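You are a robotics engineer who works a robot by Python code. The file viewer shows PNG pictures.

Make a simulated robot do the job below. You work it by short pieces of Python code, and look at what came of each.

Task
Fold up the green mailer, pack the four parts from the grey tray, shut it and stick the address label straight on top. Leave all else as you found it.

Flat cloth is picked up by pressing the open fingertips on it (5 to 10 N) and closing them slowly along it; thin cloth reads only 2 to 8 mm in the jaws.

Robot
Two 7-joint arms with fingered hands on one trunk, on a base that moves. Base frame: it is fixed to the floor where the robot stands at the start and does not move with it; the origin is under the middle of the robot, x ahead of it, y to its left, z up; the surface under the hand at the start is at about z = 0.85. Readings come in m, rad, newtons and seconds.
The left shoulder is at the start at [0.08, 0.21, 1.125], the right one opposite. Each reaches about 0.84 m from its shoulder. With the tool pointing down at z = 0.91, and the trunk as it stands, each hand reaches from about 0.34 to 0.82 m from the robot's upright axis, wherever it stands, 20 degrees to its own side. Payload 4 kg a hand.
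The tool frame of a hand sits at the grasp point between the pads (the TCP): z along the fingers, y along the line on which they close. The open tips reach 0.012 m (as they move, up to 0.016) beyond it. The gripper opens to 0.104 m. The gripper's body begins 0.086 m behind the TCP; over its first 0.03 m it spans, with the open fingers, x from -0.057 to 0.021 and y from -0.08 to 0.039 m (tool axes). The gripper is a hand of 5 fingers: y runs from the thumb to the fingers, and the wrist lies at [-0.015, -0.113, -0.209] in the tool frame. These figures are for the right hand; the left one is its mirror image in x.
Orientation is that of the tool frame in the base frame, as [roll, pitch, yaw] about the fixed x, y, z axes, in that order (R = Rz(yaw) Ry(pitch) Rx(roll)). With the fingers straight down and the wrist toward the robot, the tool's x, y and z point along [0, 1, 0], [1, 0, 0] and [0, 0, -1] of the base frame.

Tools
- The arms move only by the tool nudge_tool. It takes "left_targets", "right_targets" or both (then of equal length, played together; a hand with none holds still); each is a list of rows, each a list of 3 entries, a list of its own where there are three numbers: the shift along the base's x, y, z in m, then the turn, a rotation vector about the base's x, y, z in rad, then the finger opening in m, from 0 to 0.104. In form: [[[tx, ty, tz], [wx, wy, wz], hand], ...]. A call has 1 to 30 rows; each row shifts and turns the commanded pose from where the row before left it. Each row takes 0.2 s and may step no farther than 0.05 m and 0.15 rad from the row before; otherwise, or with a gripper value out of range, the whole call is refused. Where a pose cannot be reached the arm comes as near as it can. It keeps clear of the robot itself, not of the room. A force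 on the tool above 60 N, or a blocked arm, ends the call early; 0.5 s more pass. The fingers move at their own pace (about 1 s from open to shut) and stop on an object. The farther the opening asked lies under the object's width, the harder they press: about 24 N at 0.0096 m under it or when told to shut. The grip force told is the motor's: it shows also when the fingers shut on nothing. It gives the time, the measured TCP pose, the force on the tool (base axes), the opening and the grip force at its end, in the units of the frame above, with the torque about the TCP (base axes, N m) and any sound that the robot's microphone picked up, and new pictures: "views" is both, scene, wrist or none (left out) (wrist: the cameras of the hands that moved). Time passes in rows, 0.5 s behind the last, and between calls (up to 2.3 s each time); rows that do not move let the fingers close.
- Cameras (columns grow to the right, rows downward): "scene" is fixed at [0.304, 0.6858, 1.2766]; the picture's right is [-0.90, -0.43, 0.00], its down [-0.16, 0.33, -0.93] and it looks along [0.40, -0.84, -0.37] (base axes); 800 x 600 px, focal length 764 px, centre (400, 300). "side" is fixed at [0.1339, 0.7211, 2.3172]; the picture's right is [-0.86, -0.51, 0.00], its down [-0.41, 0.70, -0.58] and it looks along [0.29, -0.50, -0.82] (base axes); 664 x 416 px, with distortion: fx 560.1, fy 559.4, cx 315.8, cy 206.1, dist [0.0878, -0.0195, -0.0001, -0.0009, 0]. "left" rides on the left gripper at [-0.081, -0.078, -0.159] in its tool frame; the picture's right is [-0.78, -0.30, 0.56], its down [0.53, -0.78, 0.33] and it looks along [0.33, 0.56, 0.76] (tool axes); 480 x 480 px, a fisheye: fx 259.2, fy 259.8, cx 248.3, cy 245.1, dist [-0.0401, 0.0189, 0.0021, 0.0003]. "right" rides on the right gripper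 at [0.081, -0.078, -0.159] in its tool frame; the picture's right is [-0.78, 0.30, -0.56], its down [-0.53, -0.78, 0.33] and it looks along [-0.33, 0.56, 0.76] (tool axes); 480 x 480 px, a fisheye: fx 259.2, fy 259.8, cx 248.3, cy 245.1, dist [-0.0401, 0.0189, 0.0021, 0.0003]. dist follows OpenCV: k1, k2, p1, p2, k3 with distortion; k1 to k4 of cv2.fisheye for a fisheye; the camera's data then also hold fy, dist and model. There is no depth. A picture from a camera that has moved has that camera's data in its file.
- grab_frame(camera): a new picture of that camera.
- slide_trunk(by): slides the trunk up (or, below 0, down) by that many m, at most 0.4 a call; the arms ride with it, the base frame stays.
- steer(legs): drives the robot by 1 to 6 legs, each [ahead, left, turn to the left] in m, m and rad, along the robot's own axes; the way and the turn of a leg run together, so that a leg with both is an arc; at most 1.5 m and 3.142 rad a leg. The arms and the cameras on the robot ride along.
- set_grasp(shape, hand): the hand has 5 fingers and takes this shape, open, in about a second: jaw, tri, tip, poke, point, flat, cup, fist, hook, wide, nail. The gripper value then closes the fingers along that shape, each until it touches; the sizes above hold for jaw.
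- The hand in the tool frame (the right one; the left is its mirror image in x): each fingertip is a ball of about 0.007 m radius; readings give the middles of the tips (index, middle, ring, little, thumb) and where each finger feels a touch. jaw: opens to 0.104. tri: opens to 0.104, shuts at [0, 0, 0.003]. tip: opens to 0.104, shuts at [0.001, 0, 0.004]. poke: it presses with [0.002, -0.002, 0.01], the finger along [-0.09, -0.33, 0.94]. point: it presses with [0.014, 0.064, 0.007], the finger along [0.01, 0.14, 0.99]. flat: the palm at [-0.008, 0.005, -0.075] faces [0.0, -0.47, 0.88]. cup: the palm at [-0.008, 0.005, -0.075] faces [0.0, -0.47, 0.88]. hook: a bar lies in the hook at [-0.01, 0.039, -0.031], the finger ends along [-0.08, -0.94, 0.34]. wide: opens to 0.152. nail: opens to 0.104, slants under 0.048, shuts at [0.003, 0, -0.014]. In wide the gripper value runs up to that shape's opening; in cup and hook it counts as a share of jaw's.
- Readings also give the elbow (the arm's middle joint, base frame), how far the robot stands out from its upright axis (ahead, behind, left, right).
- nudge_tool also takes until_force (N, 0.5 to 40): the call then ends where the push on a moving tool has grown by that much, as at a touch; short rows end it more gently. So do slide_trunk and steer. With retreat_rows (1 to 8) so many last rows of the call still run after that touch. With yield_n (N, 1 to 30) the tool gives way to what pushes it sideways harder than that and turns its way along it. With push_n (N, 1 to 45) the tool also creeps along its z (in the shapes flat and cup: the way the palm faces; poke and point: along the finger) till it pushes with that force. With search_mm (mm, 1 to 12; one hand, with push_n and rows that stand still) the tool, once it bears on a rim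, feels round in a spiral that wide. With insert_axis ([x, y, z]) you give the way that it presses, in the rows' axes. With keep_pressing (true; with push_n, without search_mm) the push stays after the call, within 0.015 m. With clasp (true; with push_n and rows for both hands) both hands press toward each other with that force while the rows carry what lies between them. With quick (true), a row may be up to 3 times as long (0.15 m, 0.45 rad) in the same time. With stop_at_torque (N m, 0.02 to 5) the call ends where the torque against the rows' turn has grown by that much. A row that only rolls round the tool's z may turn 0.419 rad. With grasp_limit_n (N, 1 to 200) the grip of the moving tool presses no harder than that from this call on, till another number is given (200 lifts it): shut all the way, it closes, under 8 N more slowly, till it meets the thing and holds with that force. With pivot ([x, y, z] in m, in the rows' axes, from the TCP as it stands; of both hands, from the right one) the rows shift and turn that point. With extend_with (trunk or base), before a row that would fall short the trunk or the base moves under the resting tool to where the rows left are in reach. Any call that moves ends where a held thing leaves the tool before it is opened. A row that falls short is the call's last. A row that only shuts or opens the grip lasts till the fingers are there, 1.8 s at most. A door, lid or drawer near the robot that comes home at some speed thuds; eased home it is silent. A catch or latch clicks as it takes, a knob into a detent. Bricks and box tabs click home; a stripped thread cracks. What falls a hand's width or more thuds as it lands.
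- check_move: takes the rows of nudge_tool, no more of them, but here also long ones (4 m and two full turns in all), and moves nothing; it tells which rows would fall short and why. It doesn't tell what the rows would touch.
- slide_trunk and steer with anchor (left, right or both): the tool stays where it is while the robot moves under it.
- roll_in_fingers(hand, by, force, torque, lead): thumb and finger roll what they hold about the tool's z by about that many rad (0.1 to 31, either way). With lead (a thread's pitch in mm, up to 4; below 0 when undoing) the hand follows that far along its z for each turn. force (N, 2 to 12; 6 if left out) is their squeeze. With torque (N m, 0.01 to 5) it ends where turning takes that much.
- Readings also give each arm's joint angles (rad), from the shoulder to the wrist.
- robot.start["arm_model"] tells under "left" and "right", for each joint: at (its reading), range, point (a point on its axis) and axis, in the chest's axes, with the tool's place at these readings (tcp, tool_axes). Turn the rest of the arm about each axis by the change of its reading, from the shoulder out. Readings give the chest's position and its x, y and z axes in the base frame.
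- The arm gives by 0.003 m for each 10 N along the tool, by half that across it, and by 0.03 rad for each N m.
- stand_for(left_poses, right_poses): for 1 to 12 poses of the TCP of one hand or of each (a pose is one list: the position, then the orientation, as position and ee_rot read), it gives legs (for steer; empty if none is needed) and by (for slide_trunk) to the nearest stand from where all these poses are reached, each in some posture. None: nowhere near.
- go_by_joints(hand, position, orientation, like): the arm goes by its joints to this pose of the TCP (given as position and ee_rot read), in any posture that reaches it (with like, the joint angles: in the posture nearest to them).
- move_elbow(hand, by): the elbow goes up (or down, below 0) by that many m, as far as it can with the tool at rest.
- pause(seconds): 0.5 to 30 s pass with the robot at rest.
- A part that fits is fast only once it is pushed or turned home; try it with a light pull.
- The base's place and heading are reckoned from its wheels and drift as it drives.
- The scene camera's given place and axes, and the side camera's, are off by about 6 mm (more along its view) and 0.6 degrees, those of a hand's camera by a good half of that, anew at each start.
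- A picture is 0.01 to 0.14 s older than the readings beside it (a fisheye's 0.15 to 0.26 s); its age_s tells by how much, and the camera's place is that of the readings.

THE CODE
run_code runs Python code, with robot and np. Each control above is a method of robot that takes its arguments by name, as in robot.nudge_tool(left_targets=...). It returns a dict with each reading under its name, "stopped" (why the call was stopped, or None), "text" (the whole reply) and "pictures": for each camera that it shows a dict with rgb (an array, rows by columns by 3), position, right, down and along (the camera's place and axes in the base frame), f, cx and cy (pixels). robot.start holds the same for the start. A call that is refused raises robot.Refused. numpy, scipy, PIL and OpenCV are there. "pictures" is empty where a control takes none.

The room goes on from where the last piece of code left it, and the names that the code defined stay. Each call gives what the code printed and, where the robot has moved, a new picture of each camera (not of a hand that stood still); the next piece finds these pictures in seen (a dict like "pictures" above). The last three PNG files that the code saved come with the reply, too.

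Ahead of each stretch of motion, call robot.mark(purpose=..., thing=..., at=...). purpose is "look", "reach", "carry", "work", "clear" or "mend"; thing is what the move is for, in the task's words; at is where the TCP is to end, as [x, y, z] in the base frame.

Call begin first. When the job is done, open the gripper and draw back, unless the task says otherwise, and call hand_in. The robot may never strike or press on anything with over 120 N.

Request:
begin()

```text
The code runs in /workdir/runs/start0.
clock: 0.0
left_position: [0.4566, -0.0226, 1.0297]
left_ee_rot: [-3.14, -0.003, 1.572]
left_contact_force: [-0.3, 0.2, 0.1]
left_torque: [-0.01, 0.0, 0.0]
left_finger_gap: 0.1038
left_finger_force: 0.1
left_shape: jaw
left_fingertips: [[-0.0065, 0.058, 0.0033], [0.011, 0.0594, 0.004], [0.0279, 0.0595, -0.0004], [0.043, 0.0567, -0.0196], [0.0006, -0.0581, 0.0017]]
left_joint angles: [-0.997, 1.082, 0.38, 1.735, -0.841, -2.012, 0.045]
left_elbow: [0.2113, -0.0104, 0.9673]
right_position: [0.3525, -0.4275, 1.0408]
right_ee_rot: [-3.139, -0.002, 1.572]
right_contact_force: [0.3, 1.0, 0.1]
right_torque: [0.01, 0.01, 0.04]
right_finger_gap: 0.1035
right_finger_force: 0.1
right_shape: jaw
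right_fingertips: [[0.0054, 0.0583, 0.0028], [-0.0113, 0.0582, 0.0037], [-0.0278, 0.0595, -0.0003], [-0.0431, 0.0574, -0.0189], [-0.0005, -0.0595, 0.001]]
right_joint angles: [1.438, 1.133, -0.522, 1.939, 1.262, -2.012, 0.049]
right_elbow: [0.1056, -0.4711, 0.9829]
trunk travel left (down, up): [-0.5, 0.34]
robot x, y, heading: [-0.0003, -0.0013, 0.001]
stands out: [0.532, 0.27, 0.297, 0.542]
chest position: [0.0032, -0.0011, 1.125]
chest axes: [[1.0, 0.0, -0.0019], [0.0, 1.0, 0.0019], [0.0019, -0.0019, 1.0]]
at 0 s; pictures: scene, right, left, side
```

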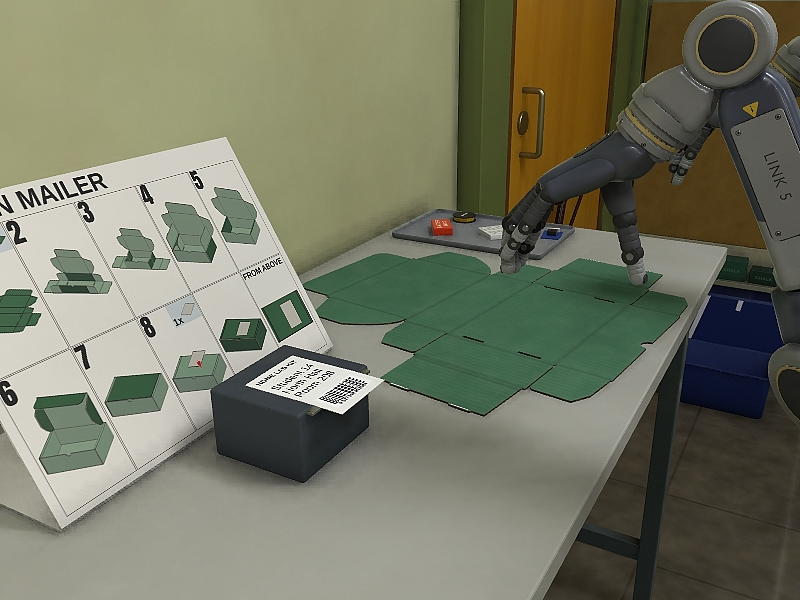

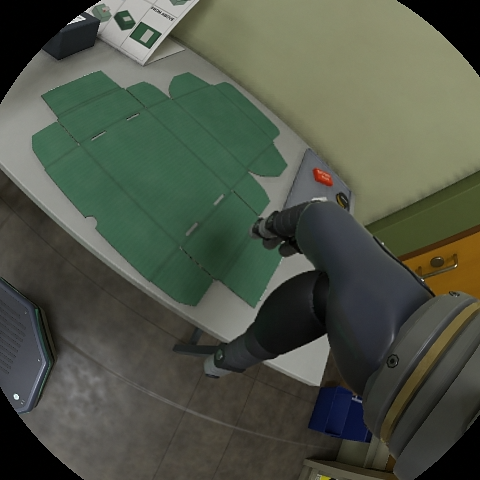

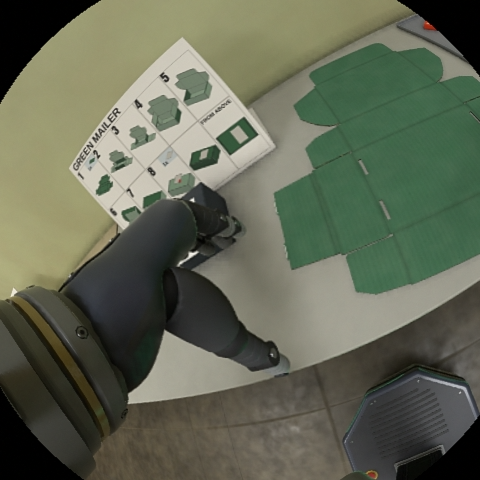

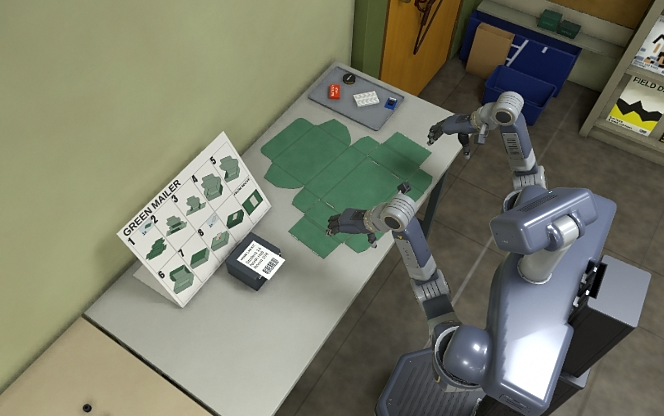

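```python
from PIL import Image
import cv2, json
print(robot.start.keys())
P = robot.start['pictures']
for k,v in P.items():
    print(k, {a:(b if a!='rgb' else b.shape) for a,b in v.items()})
print(json.dumps(robot.start['arm_model'],default=lambda o: np.array(o).tolist()))
def crop(img, box, s, name):
    im = Image.fromarray(img).crop(box)
    im = im.resize((int(im.width*s), int(im.height*s)), Image.LANCZOS)
    im.save(name)
crop(P['scene']['rgb'], (0,130,340,540), 3, 'a.png')
crop(P['scene']['rgb'], (290,190,710,430), 3, 'b.png')
crop(P['side']['rgb'], (100,50,470,320), 3.5, 'c.png')
```

```text
dict_keys(['stopped', 'text', 'clock', 'left_position', 'left_ee_rot', 'left_contact_force', 'left_torque', 'left_finger_gap', 'left_finger_force', 'left_shape', 'left_fingertips', 'left_joint angles', 'left_elbow', 'right_position', 'right_ee_rot', 'right_contact_force', 'right_torque', 'right_finger_gap', 'right_finger_force', 'right_shape', 'right_fingertips', 'right_joint angles', 'right_elbow', 'trunk travel left (down, up)', 'robot x, y, heading', 'stands out', 'chest position', 'chest axes', 'pictures', 'arm_model'])
scene {'position': array([0.304 , 0.6858, 1.2766]), 'right': array([-0.9023, -0.4312,  0.    ]), 'down': array([-0.1592,  0.3331, -0.9294]), 'along': array([ 0.4007, -0.8386, -0.3691]), 'f': 764.0, 'cx': 400.0, 'cy': 300.0, 'age_s': 0.08, 'rgb': (600, 800, 3)}
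right {'position': array([ 0.2745, -0.347 ,  1.1974]), 'right': array([ 0.2968, -0.7774,  0.5546]), 'down': array([-0.7773, -0.534 , -0.3325]), 'along': array([ 0.5546, -0.3325, -0.7628]), 'f': 259.2, 'cx': 248.3, 'cy': 245.1, 'fy': 259.8, 'dist': array([-0.0401,  0.0189,  0.0021,  0.0003]), 'model': 'fisheye', 'age_s': 0.179, 'rgb': (480, 480, 3)}
left {'position': array([ 0.379 , -0.1052,  1.1888]), 'right': array([-0.2958, -0.776 , -0.5571]), 'down': array([-0.7773,  0.5346, -0.3318]), 'along': array([ 0.5553,  0.3349, -0.7612]), 'f': 259.2, 'cx': 248.3, 'cy': 245.1, 'fy': 259.8, 'dist': array([-0.0401,  0.0189,  0.0021,  0.0003]), 'model': 'fisheye', 'age_s': 0.247, 'rgb': (480, 480, 3)}
side {'position': array([0.1339, 0.7211, 2.3172]), 'right': array([-0.8619, -0.507 ,  0.    ]), 'down': array([-0.4145,  0.7047, -0.5758]), 'along': array([ 0.2919, -0.4963, -0.8176]), 'f': 560.1, 'cx': 315.8, 'cy': 206.1, 'fy': 559.4, 'dist': array([ 0.0878, -0.0195, -0.0001, -0.0009,  0.    ]), 'model': 'radial', 'age_s': 0.103, 'rgb': (416, 664, 3)}
{"left": {"at": [-0.99641, 1.08193, 0.38066, 1.73486, -0.84125, -2.01271, 0.04608], "range": [[-1.8675, 1.8675], [-1.15192, 2.16421], [-2.56563, 2.56563], [0.03491, 2.56563], [-2.86234, 2.86234], [-2.00713, 2.00713], [-3.00197, 3.00197]], "point": [[0.0778, 0.2123, 0.0698], [0.0779, 0.2121, -0.0002], [0.1211, 0.1453, -0.0422], [0.2111, -0.0072, -0.1568], [0.2442, 0.0042, -0.0651], [0.3383, -0.0038, 0.1157], [0.3806, -0.004, 0.0599]], "axis": [[-0.0019, 0.0019, 1.0], [-0.8395, -0.5434, -0.0006], [-0.4806, 0.7421, 0.4673], [-0.6852, -0.6503, 0.3279], [-0.4614, 0.0392, -0.8863], [-0.0367, -0.999, -0.0251], [-0.6039, 0.0021, 0.797]], "slides": [false, false, false, false, false, false, false], "tcp": [0.4523, -0.0194, -0.0932], "tool_axes":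 [[-0.0001, 1.0, -0.0028], [1.0, 0.0001, 0.0027], [0.0027, -0.0028, -1.0]]}, "right": {"at": [1.43885, 1.13289, -0.52185, 1.93924, 1.261, -2.01254, 0.04835], "range": [[-1.8675, 1.8675], [-1.15192, 2.16421], [-2.56563, 2.56563], [0.03491, 2.56563], [-2.86234, 2.86234], [-2.00713, 2.00713], [-3.00197, 3.00197]], "point": [[0.0778, -0.2077, 0.0706], [0.0779, -0.2079, 0.0006], [0.0887, -0.2887, -0.0374], [0.1031, -0.4715, -0.1417], [0.1412, -0.4481, -0.0545], [0.2354, -0.4387, 0.1262], [0.2777, -0.4389, 0.0704]], "axis": [[0.0019, -0.0019, -1.0], [-0.9913, -0.1316, -0.0016], [0.12, -0.8985, -0.4222], [-0.8324, -0.3228, 0.4505], [0.4615, 0.0462, 0.8859], [0.0385, -0.9987, 0.0321], [0.6039, -0.0023, -0.797]], "slides": [false, false, false, false, false, false, false], "tcp": [0.3494, -0.4243, -0.0827], "tool_axes": [[0.0, 1.0, -0.0029], [1.0, 0.0, 0.0027], [0.0027, -0.0029, -1.0]]}}
at 0 s; pictures: a.png, b.png, c.png
```

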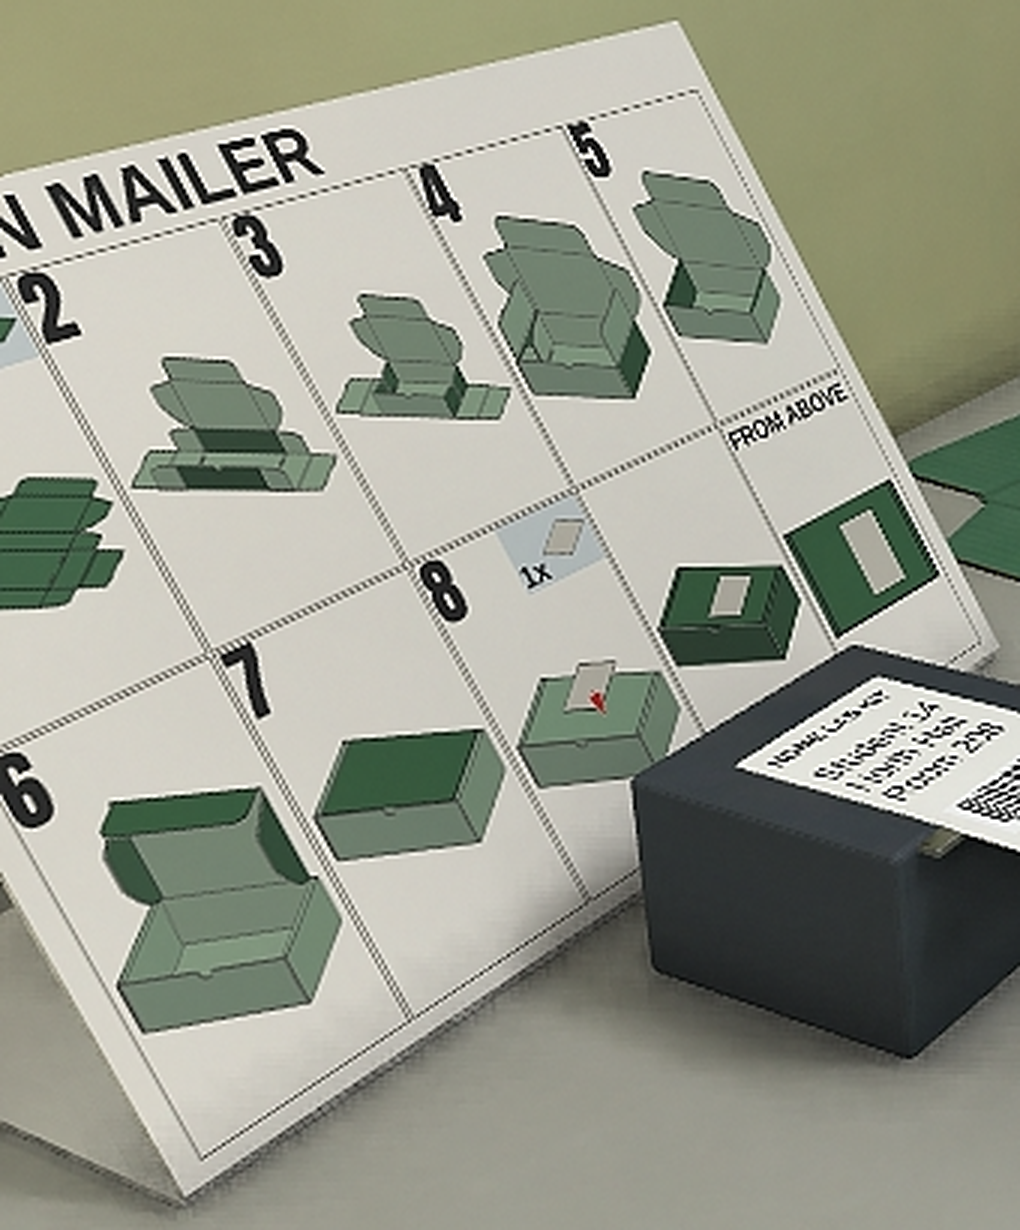

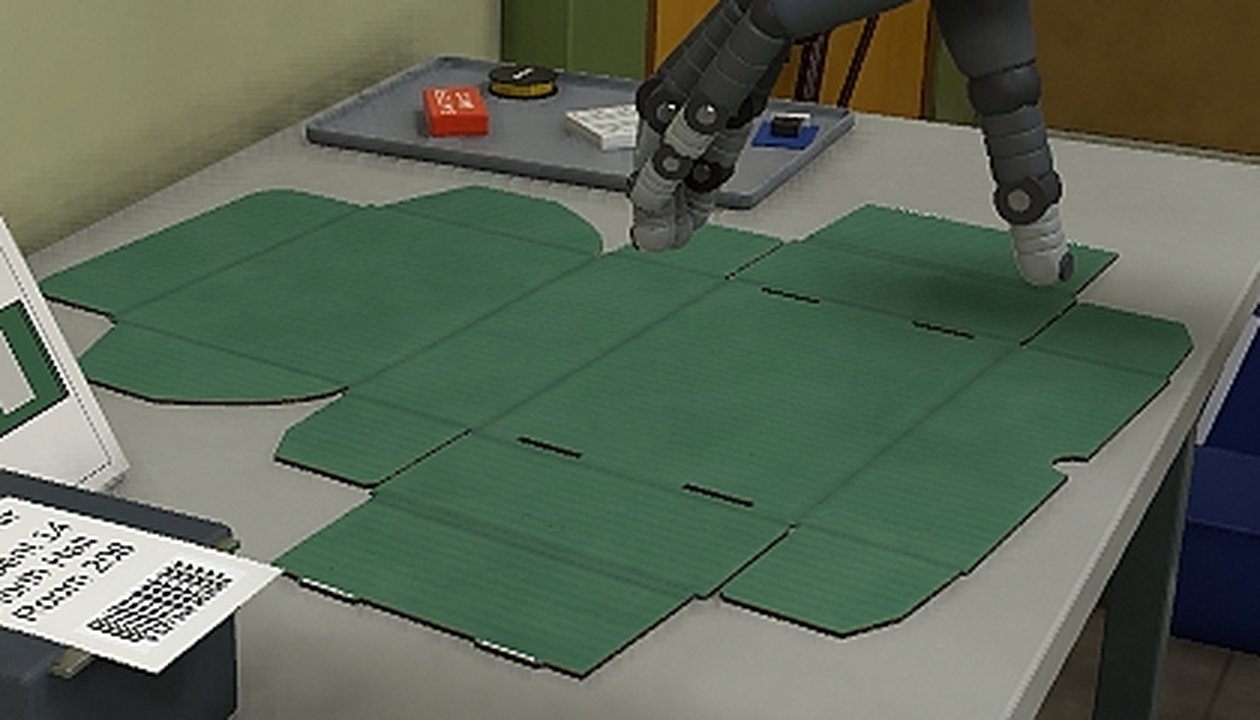

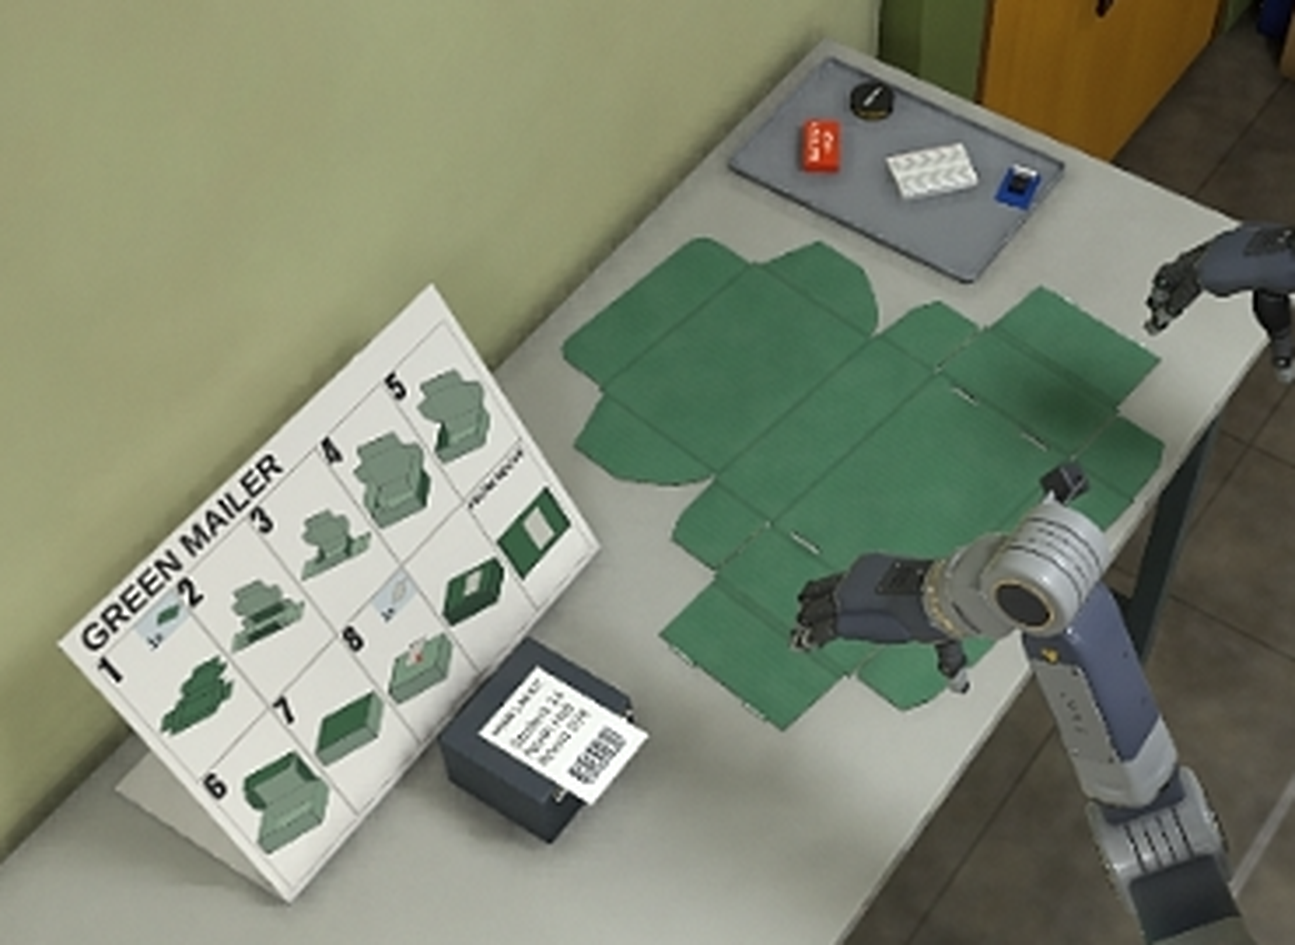

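```python
from scipy.spatial.transform import Rotation as Rot
from PIL import ImageDraw, ImageFont
np.set_printoptions(precision=4, suppress=True, linewidth=160)
def camR(c): return np.array([c['right'],c['down'],c['along']])
def proj(c, X):
    X=np.asarray(X,float); sh=X.shape[:-1]; X=X.reshape(-1,3)
    Q=(X-np.array(c['position']))@camR(c).T
    fx=c['f']; fy=c.get('fy',fx); m=c.get('model')
    if m=='fisheye':
        r=np.hypot(Q[:,0],Q[:,1])+1e-12; th=np.arctan2(r,Q[:,2]); k=c['dist']
        td=th*(1+k[0]*th**2+k[1]*th**4+k[2]*th**6+k[3]*th**8)
        x=Q[:,0]/r*td; y=Q[:,1]/r*td
    else:
        x=Q[:,0]/Q[:,2]; y=Q[:,1]/Q[:,2]
        if m=='radial':
            k1,k2,p1,p2,k3=c['dist']; r2=x*x+y*y; s=1+k1*r2+k2*r2**2+k3*r2**3
            x,y=x*s+2*p1*x*y+p2*(r2+2*x*x), y*s+p1*(r2+2*y*y)+2*p2*x*y
    return np.stack([fx*x+c['cx'],fy*y+c['cy']],-1).reshape(sh+(2,))
def ray(c,u,v):
    fx=c['f']; fy=c.get('fy',fx); m=c.get('model')
    x=(u-c['cx'])/fx; y=(v-c['cy'])/fy
    if m=='fisheye':
        td=np.hypot(x,y)+1e-12; th=td; k=c['dist']
        for _ in range(30): th=td/(1+k[0]*th**2+k[1]*th**4+k[2]*th**6+k[3]*th**8)
        d=np.array([x/td*np.sin(th),y/td*np.sin(th),np.cos(th)])
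    else:
        if m=='radial':
            k1,k2,p1,p2,k3=c['dist']; x0,y0=x,y
            for _ in range(30):
                r2=x*x+y*y; s=1+k1*r2+k2*r2**2+k3*r2**3
                x,y=(x0-2*p1*x*y-p2*(r2+2*x*x))/s,(y0-p1*(r2+2*y*y)-2*p2*x*y)/s
        d=np.array([x,y,1.])
    d=camR(c).T@d
    return d/np.linalg.norm(d)
def onz(c,u,v,z):
    d=ray(c,u,v); p=np.array(c['position']); return p+d*(z-p[2])/d[2]
def tri(obs):
    A=np.zeros((3,3)); b=np.zeros(3)
    for c,u,v in obs:
        d=ray(c,u,v); M=np.eye(3)-np.outer(d,d); A+=M; b+=M@np.array(c['position'])
    X=np.linalg.solve(A,b)
    return X,[np.round(proj(c,X)-[u,v],1) for c,u,v in obs]
def ortho(c,z,xr=(0.28,0.92),yr=(-0.7,0.3),res=0.0008,grid=0.05,name=None):
    xs=np.arange(xr[1],xr[0],-res); ys=np.arange(yr[1],yr[0],-res)
    X,Y=np.meshgrid(xs,ys,indexing='ij')
    uv=proj(c,np.stack([X,Y,np.full_like(X,z)],-1)).astype(np.float32)
    im=Image.fromarray(cv2.remap(c['rgb'],uv[...,0],uv[...,1],cv2.INTER_CUBIC))
    if grid:
        d=ImageDraw.Draw(im)
        for x in np.arange(np.ceil(xr[0]/grid)*grid,xr[1],grid):
            r=(xr[1]-x)/res; d.text((2,r),'%.2f'%x,fill=(255,0,0))
            for y in np.arange(np.ceil(yr[0]/grid)*grid,yr[1],grid):
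                q=(yr[1]-y)/res; d.line([q-3,r,q+3,r],fill=(255,0,0)); d.line([q,r-3,q,r+3],fill=(255,0,0))
        for y in np.arange(np.ceil(yr[0]/grid)*grid,yr[1],grid):
            d.text(((yr[1]-y)/res,2),'%.2f'%y,fill=(255,0,0))
    if name: im.save(name)
    return im
def grab(cam,n=1):
    acc=None
    for i in range(n):
        r=robot.grab_frame(camera=cam); c=r['pictures'][cam]
        acc=c['rgb'].astype(float) if acc is None else acc+c['rgb']
    c=dict(c); c['rgb']=(acc/n).round().astype(np.uint8); return c
S0={k:grab(k,3) for k in ['scene','side','left','right']}
ortho(S0['scene'],0.85,name='a.png'); ortho(S0['left'],0.85,name='b.png'); ortho(S0['right'],0.85,name='c.png')
```

```text
at 0 s; pictures: a.png, b.png, c.png
```

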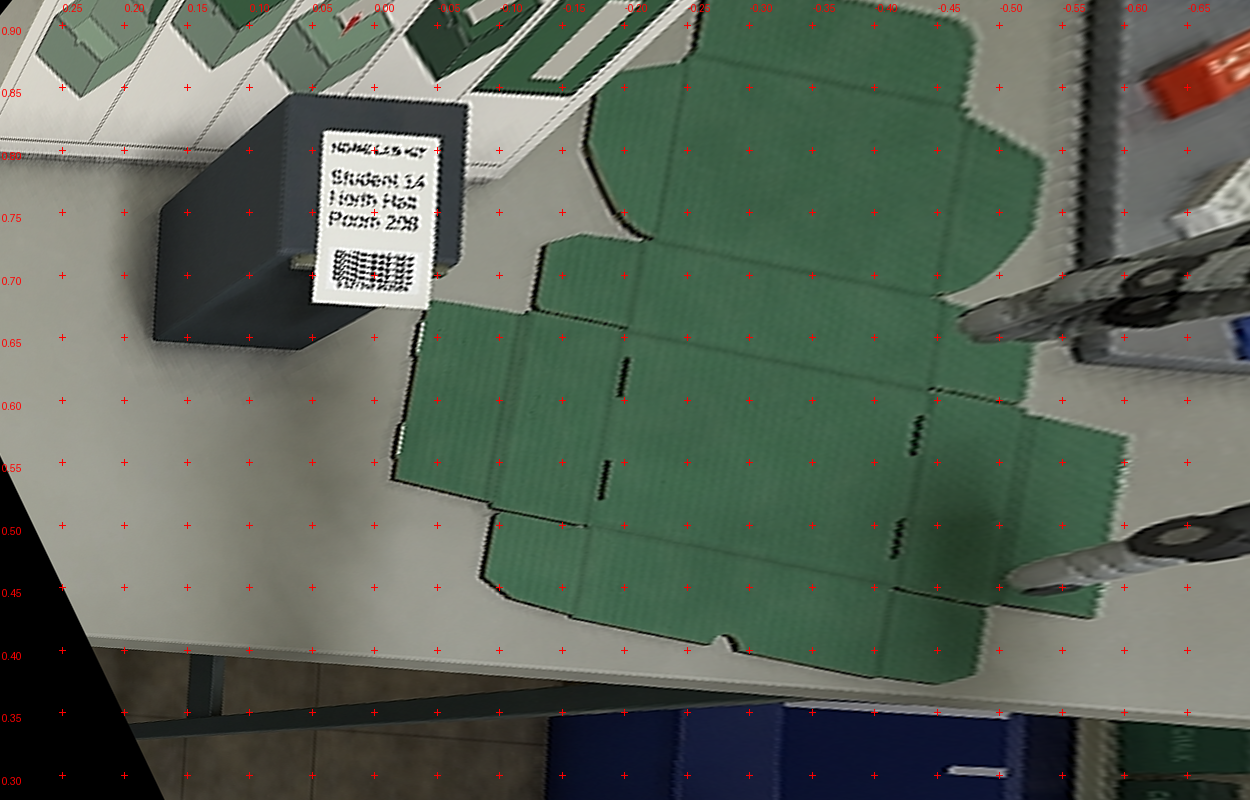

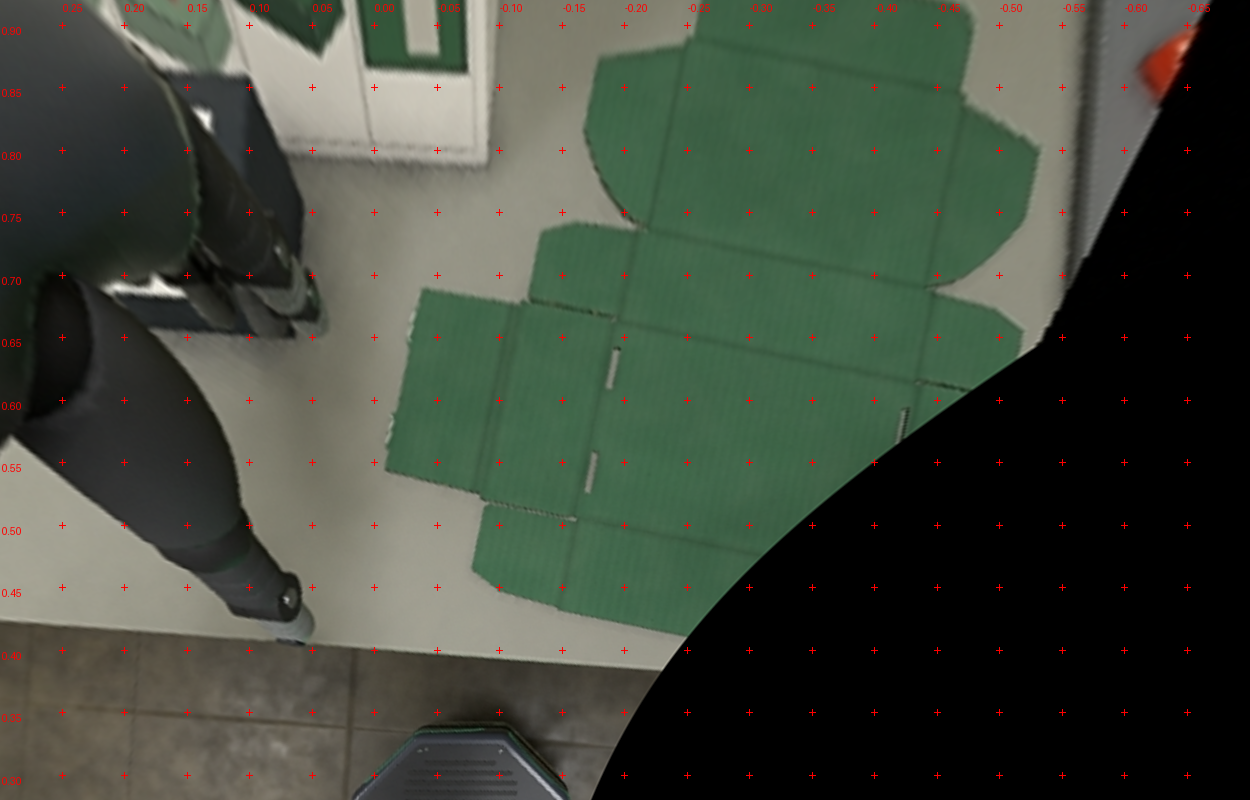

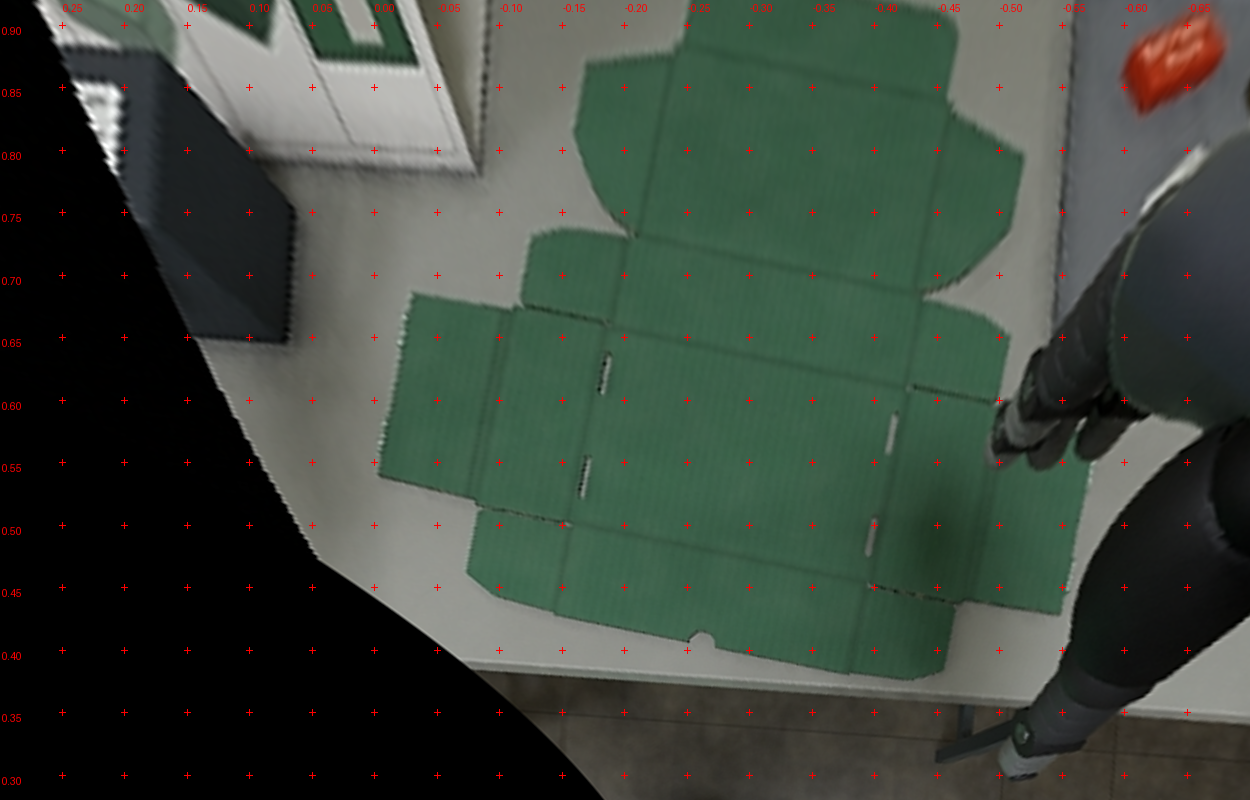

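```python
ortho(S0['side'],0.85,xr=(0.3,1.05),yr=(-0.9,0.35),res=0.001,name='a.png')
crop(S0['left']['rgb'], (60,30,290,240), 5, 'b.png')
crop(S0['scene']['rgb'], (0,160,290,490), 4, 'c.png')
```

```text
at 0 s; pictures: a.png, b.png, c.png
```

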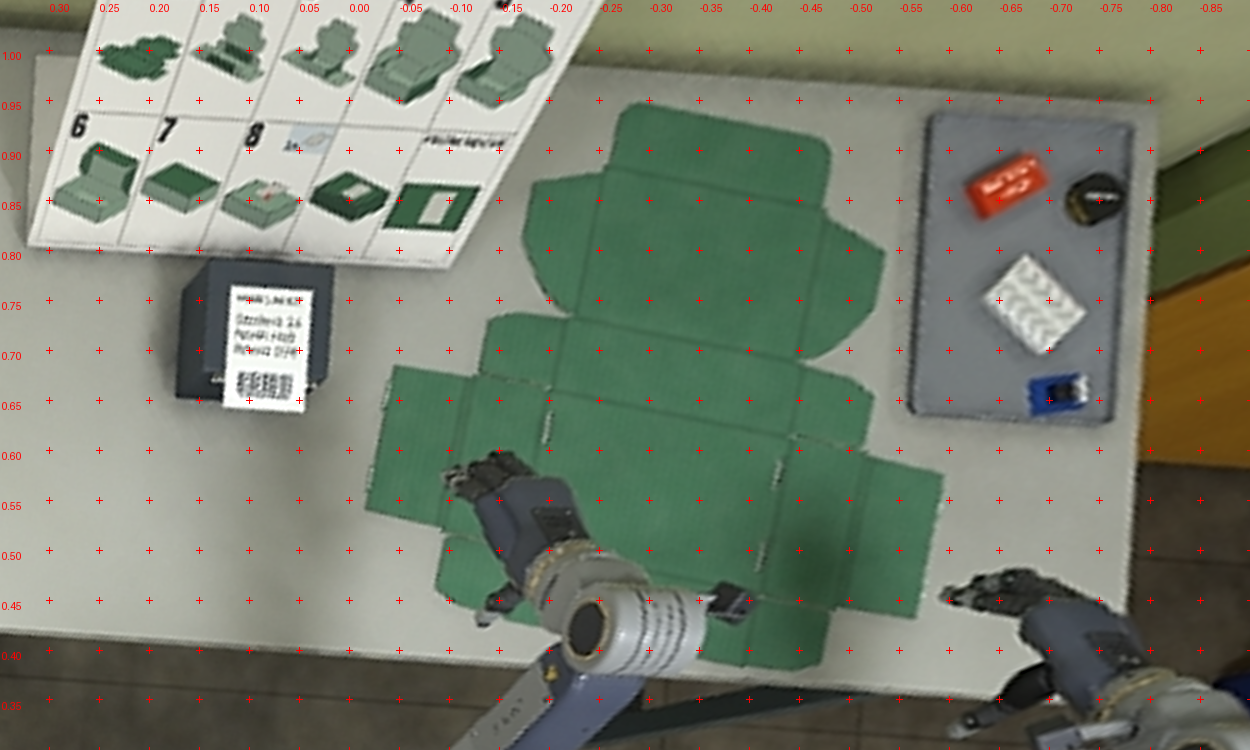

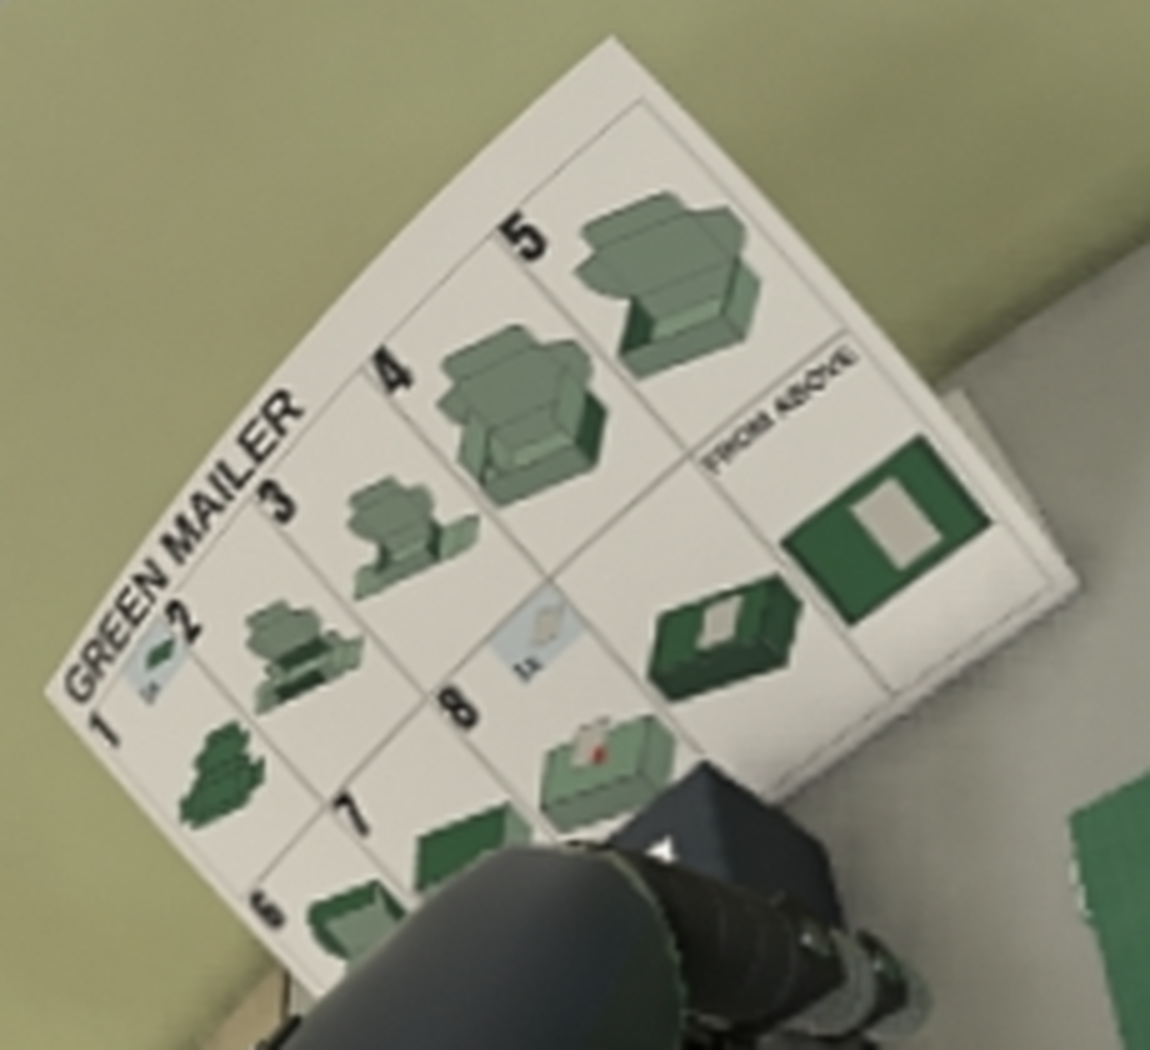

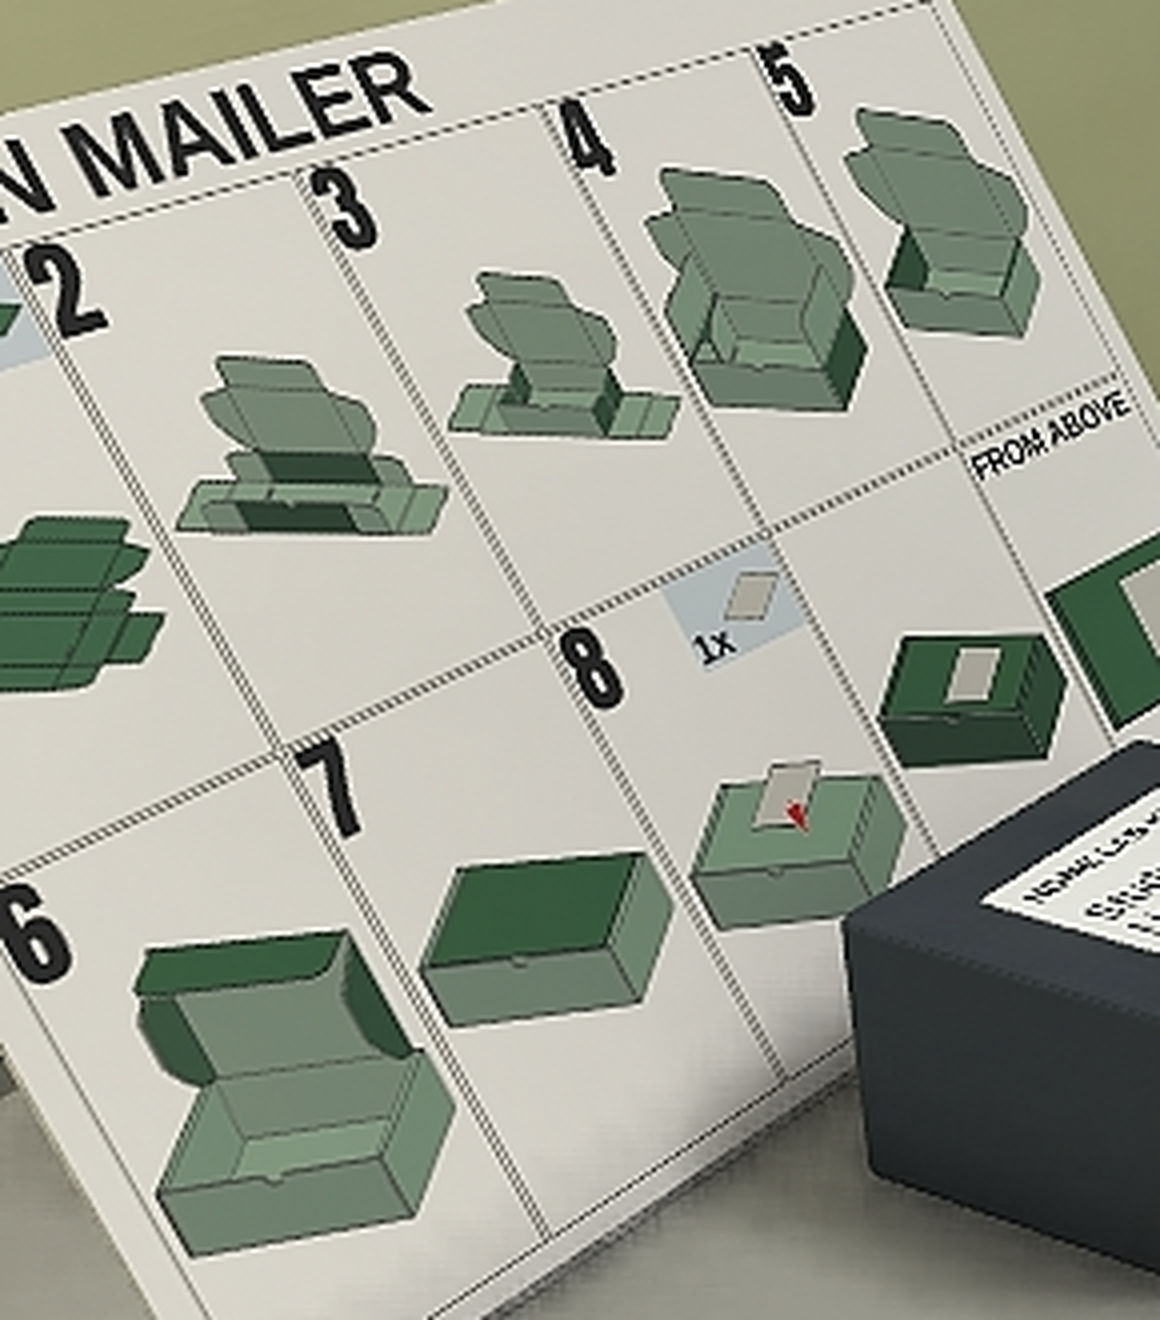

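```python
from scipy.optimize import least_squares
RES=0.0005; XR=(0.3,1.0); YR=(-0.7,0.1)
O={k:np.array(ortho(S0[k],0.85,XR,YR,RES,grid=0)).astype(np.float32) for k in S0}
def feat(a):
    g=a[...,1]-0.5*(a[...,0]+a[...,2]); l=a.mean(-1)
    return cv2.GaussianBlur(g/(l+10)*100,(0,0),1.5)
F={k:feat(O[k]) for k in O}
def w2o(x,y): return (YR[1]-y)/RES,(XR[1]-x)/RES
def o2w(q,r): return XR[1]-r*RES,YR[1]-q*RES
# features as seen in the right camera's first ortho (px)
ptsR={'slotLf':(604,374),'slotLn':(584,477),'slotRf':(893,433),'slotRn':(871,537),'notch':(701,634),'sideLf':(413,294),'sideLn':(379,476),'sideRn':(1060,613),
'hingeL':(634,235),'hingeR':(922,296),'tuckL':(680,52),'tuckR':(949,105),'dustL':(586,64),'dustR':(1023,155),'earLf':(522,304),'earLn':(478,505),'earRn':(958,604),'earLn2':(468,572),'earRf':(1010,337),'earRn2':(943,670),'earLf2':(532,238)}
obs={}
for n,(q,r) in ptsR.items():
    x,y=0.92-r*0.0008,0.3-q*0.0008; q0,r0=[int(round(t)) for t in w2o(x,y)]
    h=36; T=F['right'][r0-h:r0+h+1,q0-h:q0+h+1]
    o={'right':proj(S0['right'],[*o2w(q0,r0),0.85])}; s=n
    for k in ['left','scene','side']:
        m=70; W=F[k][r0-h-m:r0+h+m+1,q0-h-m:q0+h+m+1]
        C=cv2.matchTemplate(W,T,cv2.TM_CCOEFF_NORMED); _,mx,_,loc=cv2.minMaxLoc(C)
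        dq,dr=loc[0]-m,loc[1]-m
        s+=' | %s %.2f dx %.1f dy %.1f'%(k,mx,-dr*RES*1e3,-dq*RES*1e3)
        if mx>0.8: o[k]=proj(S0[k],[*o2w(q0+dq,r0+dr),0.85])
    obs[n]=o; print(s)
```

```text
slotLf | left 0.94 dx 4.5 dy -5.5 | scene 0.40 dx 1.5 dy -18.5 | side 0.91 dx 1.5 dy -12.0
slotLn | left 0.97 dx 4.5 dy -5.0 | scene 0.46 dx 24.5 dy 18.0 | side 0.29 dx 3.5 dy 13.0
slotRf | left 0.42 dx 23.0 dy -9.5 | scene 0.42 dx -35.0 dy -13.5 | side 0.94 dx 3.0 dy -13.5
slotRn | left 1.00 dx 24.5 dy -3.5 | scene 0.46 dx 35.0 dy 28.0 | side 0.94 dx 3.0 dy -13.5
notch | left 1.00 dx 6.5 dy -35.0 | scene 0.98 dx -3.5 dy -17.5 | side 0.85 dx -35.0 dy -6.0
sideLf | left 1.00 dx 4.0 dy -7.5 | scene 0.97 dx -5.0 dy -13.5 | side 1.00 dx -0.5 dy -14.0
sideLn | left 1.00 dx 4.5 dy -5.5 | scene 0.99 dx -3.5 dy -14.0 | side 1.00 dx 1.0 dy -13.5
sideRn | left 0.00 dx 35.0 dy 35.0 | scene 0.88 dx -4.0 dy -27.0 | side 0.88 dx 2.5 dy -17.0
hingeL | left 0.99 dx 4.5 dy -7.5 | scene 0.93 dx -2.5 dy -7.0 | side 0.98 dx 1.0 dy -14.0
hingeR | left 0.99 dx 4.5 dy -9.0 | scene 0.87 dx -2.0 dy -14.5 | side 0.98 dx 3.0 dy -14.0
tuckL | left 1.00 dx 6.5 dy -9.5 | scene 0.94 dx -6.5 dy -7.5 | side 0.99 dx 0.5 dy -14.0
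tuckR | left 0.99 dx 6.0 dy -11.0 | scene 0.98 dx -4.0 dy -13.5 | side 0.99 dx 3.0 dy -14.5
dustL | left 1.00 dx 4.5 dy -9.5 | scene 0.67 dx -34.0 dy -8.0 | side 0.99 dx -1.0 dy -14.5
dustR | left 1.00 dx 6.0 dy -12.0 | scene 0.99 dx -3.5 dy -16.5 | side 0.99 dx 3.5 dy -15.5
earLf | left 0.99 dx 3.5 dy -6.5 | scene 0.95 dx -3.5 dy -10.5 | side 0.99 dx 0.0 dy -12.5
earLn | left 0.99 dx 4.0 dy -5.0 | scene 0.96 dx -3.0 dy -13.0 | side 0.99 dx 1.5 dy -13.0
earRn | left 0.00 dx 35.0 dy 35.0 | scene 0.97 dx -3.0 dy -25.0 | side 0.99 dx 3.0 dy -15.5
earLn2 | left 1.00 dx 3.5 dy -4.5 | scene 0.98 dx -2.5 dy -14.0 | side 0.99 dx 1.0 dy -12.5
earRf | left 1.00 dx -34.0 dy -34.0 | scene 0.95 dx -11.5 dy -19.5 | side 0.99 dx 3.5 dy -15.5
earRn2 | left 0.00 dx 35.0 dy 35.0 | scene 0.99 dx -3.5 dy -25.0 | side 0.99 dx 3.0 dy -15.5
earLf2 | left 1.00 dx 4.0 dy -7.5 | scene 0.98 dx -5.5 dy -11.5 | side 1.00 dx 0.0 dy -14.0
at 0 s; pictures: none, as the robot has not moved
```

```python
bad={('slotRn','left'),('notch','left'),('notch','side'),('earRf','left'),('earRf','scene'),('sideRn','side')}
ob=[(n,k,uv) for n,o in obs.items() for k,uv in o.items() if (n,k) not in bad]
names=list(obs); cams=['scene','side','left','right']
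def adj(c,p):
    c=dict(c); Rm=camR(c); 
    c['position']=np.array(c['position'])+Rm.T@p[:3]
    Rn=Rot.from_rotvec(p[3:6]).as_matrix()@Rm
    c['right'],c['down'],c['along']=Rn; return c
sig={'scene':(0.005,0.007),'side':(0.005,0.007),'left':(0.002,0.004),'right':(0.002,0.004)}
def resid(v):
    z=v[0]; cp={k:v[1+6*i:7+6*i] for i,k in enumerate(cams)}; pts=v[25:].reshape(-1,2)
    cs={k:adj(S0[k],cp[k]) for k in cams}; r=[]
    for n,k,uv in ob:
        r+=list((proj(cs[k],[*pts[names.index(n)],z])-uv)/(0.8 if k=='scene' else 0.35))
    for k in cams: r+=list(cp[k][:3]/sig[k][0])+list(cp[k][3:]/sig[k][1])
    return np.array(r)
v0=np.r_[0.85,np.zeros(24),np.array([onz(S0['right'],*obs[n]['right'],0.85)[:2] for n in names]).ravel()]
sol=least_squares(resid,v0,loss='soft_l1'); v=sol.x
cov=np.linalg.inv(sol.jac.T@sol.jac)
print('z',v[0],np.sqrt(cov[0,0]), 'rms',np.sqrt(np.mean(sol.fun**2)), 'pt sd',np.sqrt(np.diag(cov))[25:29])
CP={k:v[1+6*i:7+6*i] for i,k in enumerate(cams)}
for k in cams: print(k,CP[k])
for n,p in zip(names,v[25:].reshape(-1,2)): print(n,p)
ZB=v[0]
def fix(c,k): return adj(c,CP[k])
ortho(fix(S0['right'],'right'),ZB,(0.35,0.98),(-0.65,0.05),0.0006,name='a.png')
ortho(fix(S0['scene'],'scene'),ZB,(0.35,0.98),(-0.65,0.05),0.0006,name='b.png')
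```

```text
z 0.8508682389398521 0.0022706165374887753 rms 0.4561584185331509 pt sd [0.0021 0.0022 0.002  0.002 ]
scene [-0.0002  0.0017  0.0005 -0.0004  0.0047 -0.011 ]
side [-0.0007 -0.001  -0.0002  0.0044  0.0012 -0.005 ]
left [0.0008 0.0015 0.0001 0.0057 0.0006 0.0002]
right [ 0.001  -0.0013 -0.0002  0.0058 -0.0034  0.0005]
slotLf [ 0.6207 -0.1861]
slotLn [ 0.5389 -0.1701]
slotRf [ 0.5733 -0.4172]
slotRn [ 0.4905 -0.3994]
notch [ 0.4133 -0.2633]
sideLf [ 0.6831 -0.0366]
sideLn [ 0.539  -0.0078]
sideRn [ 0.4291 -0.5508]
hingeL [ 0.7307 -0.2111]
hingeR [ 0.6825 -0.4406]
tuckL [ 0.8761 -0.2487]
tuckR [ 0.8344 -0.4627]
dustL [ 0.8653 -0.1748]
dustR [ 0.7948 -0.5223]
earLf [ 0.6756 -0.1218]
earLn [ 0.5162 -0.0862]
earRn [ 0.4369 -0.4691]
earLn2 [ 0.4628 -0.078 ]
earRf [ 0.65   -0.5112]
earRn2 [ 0.384  -0.4568]
earLf2 [ 0.7273 -0.1306]
at 0 s; pictures: a.png, b.png
```

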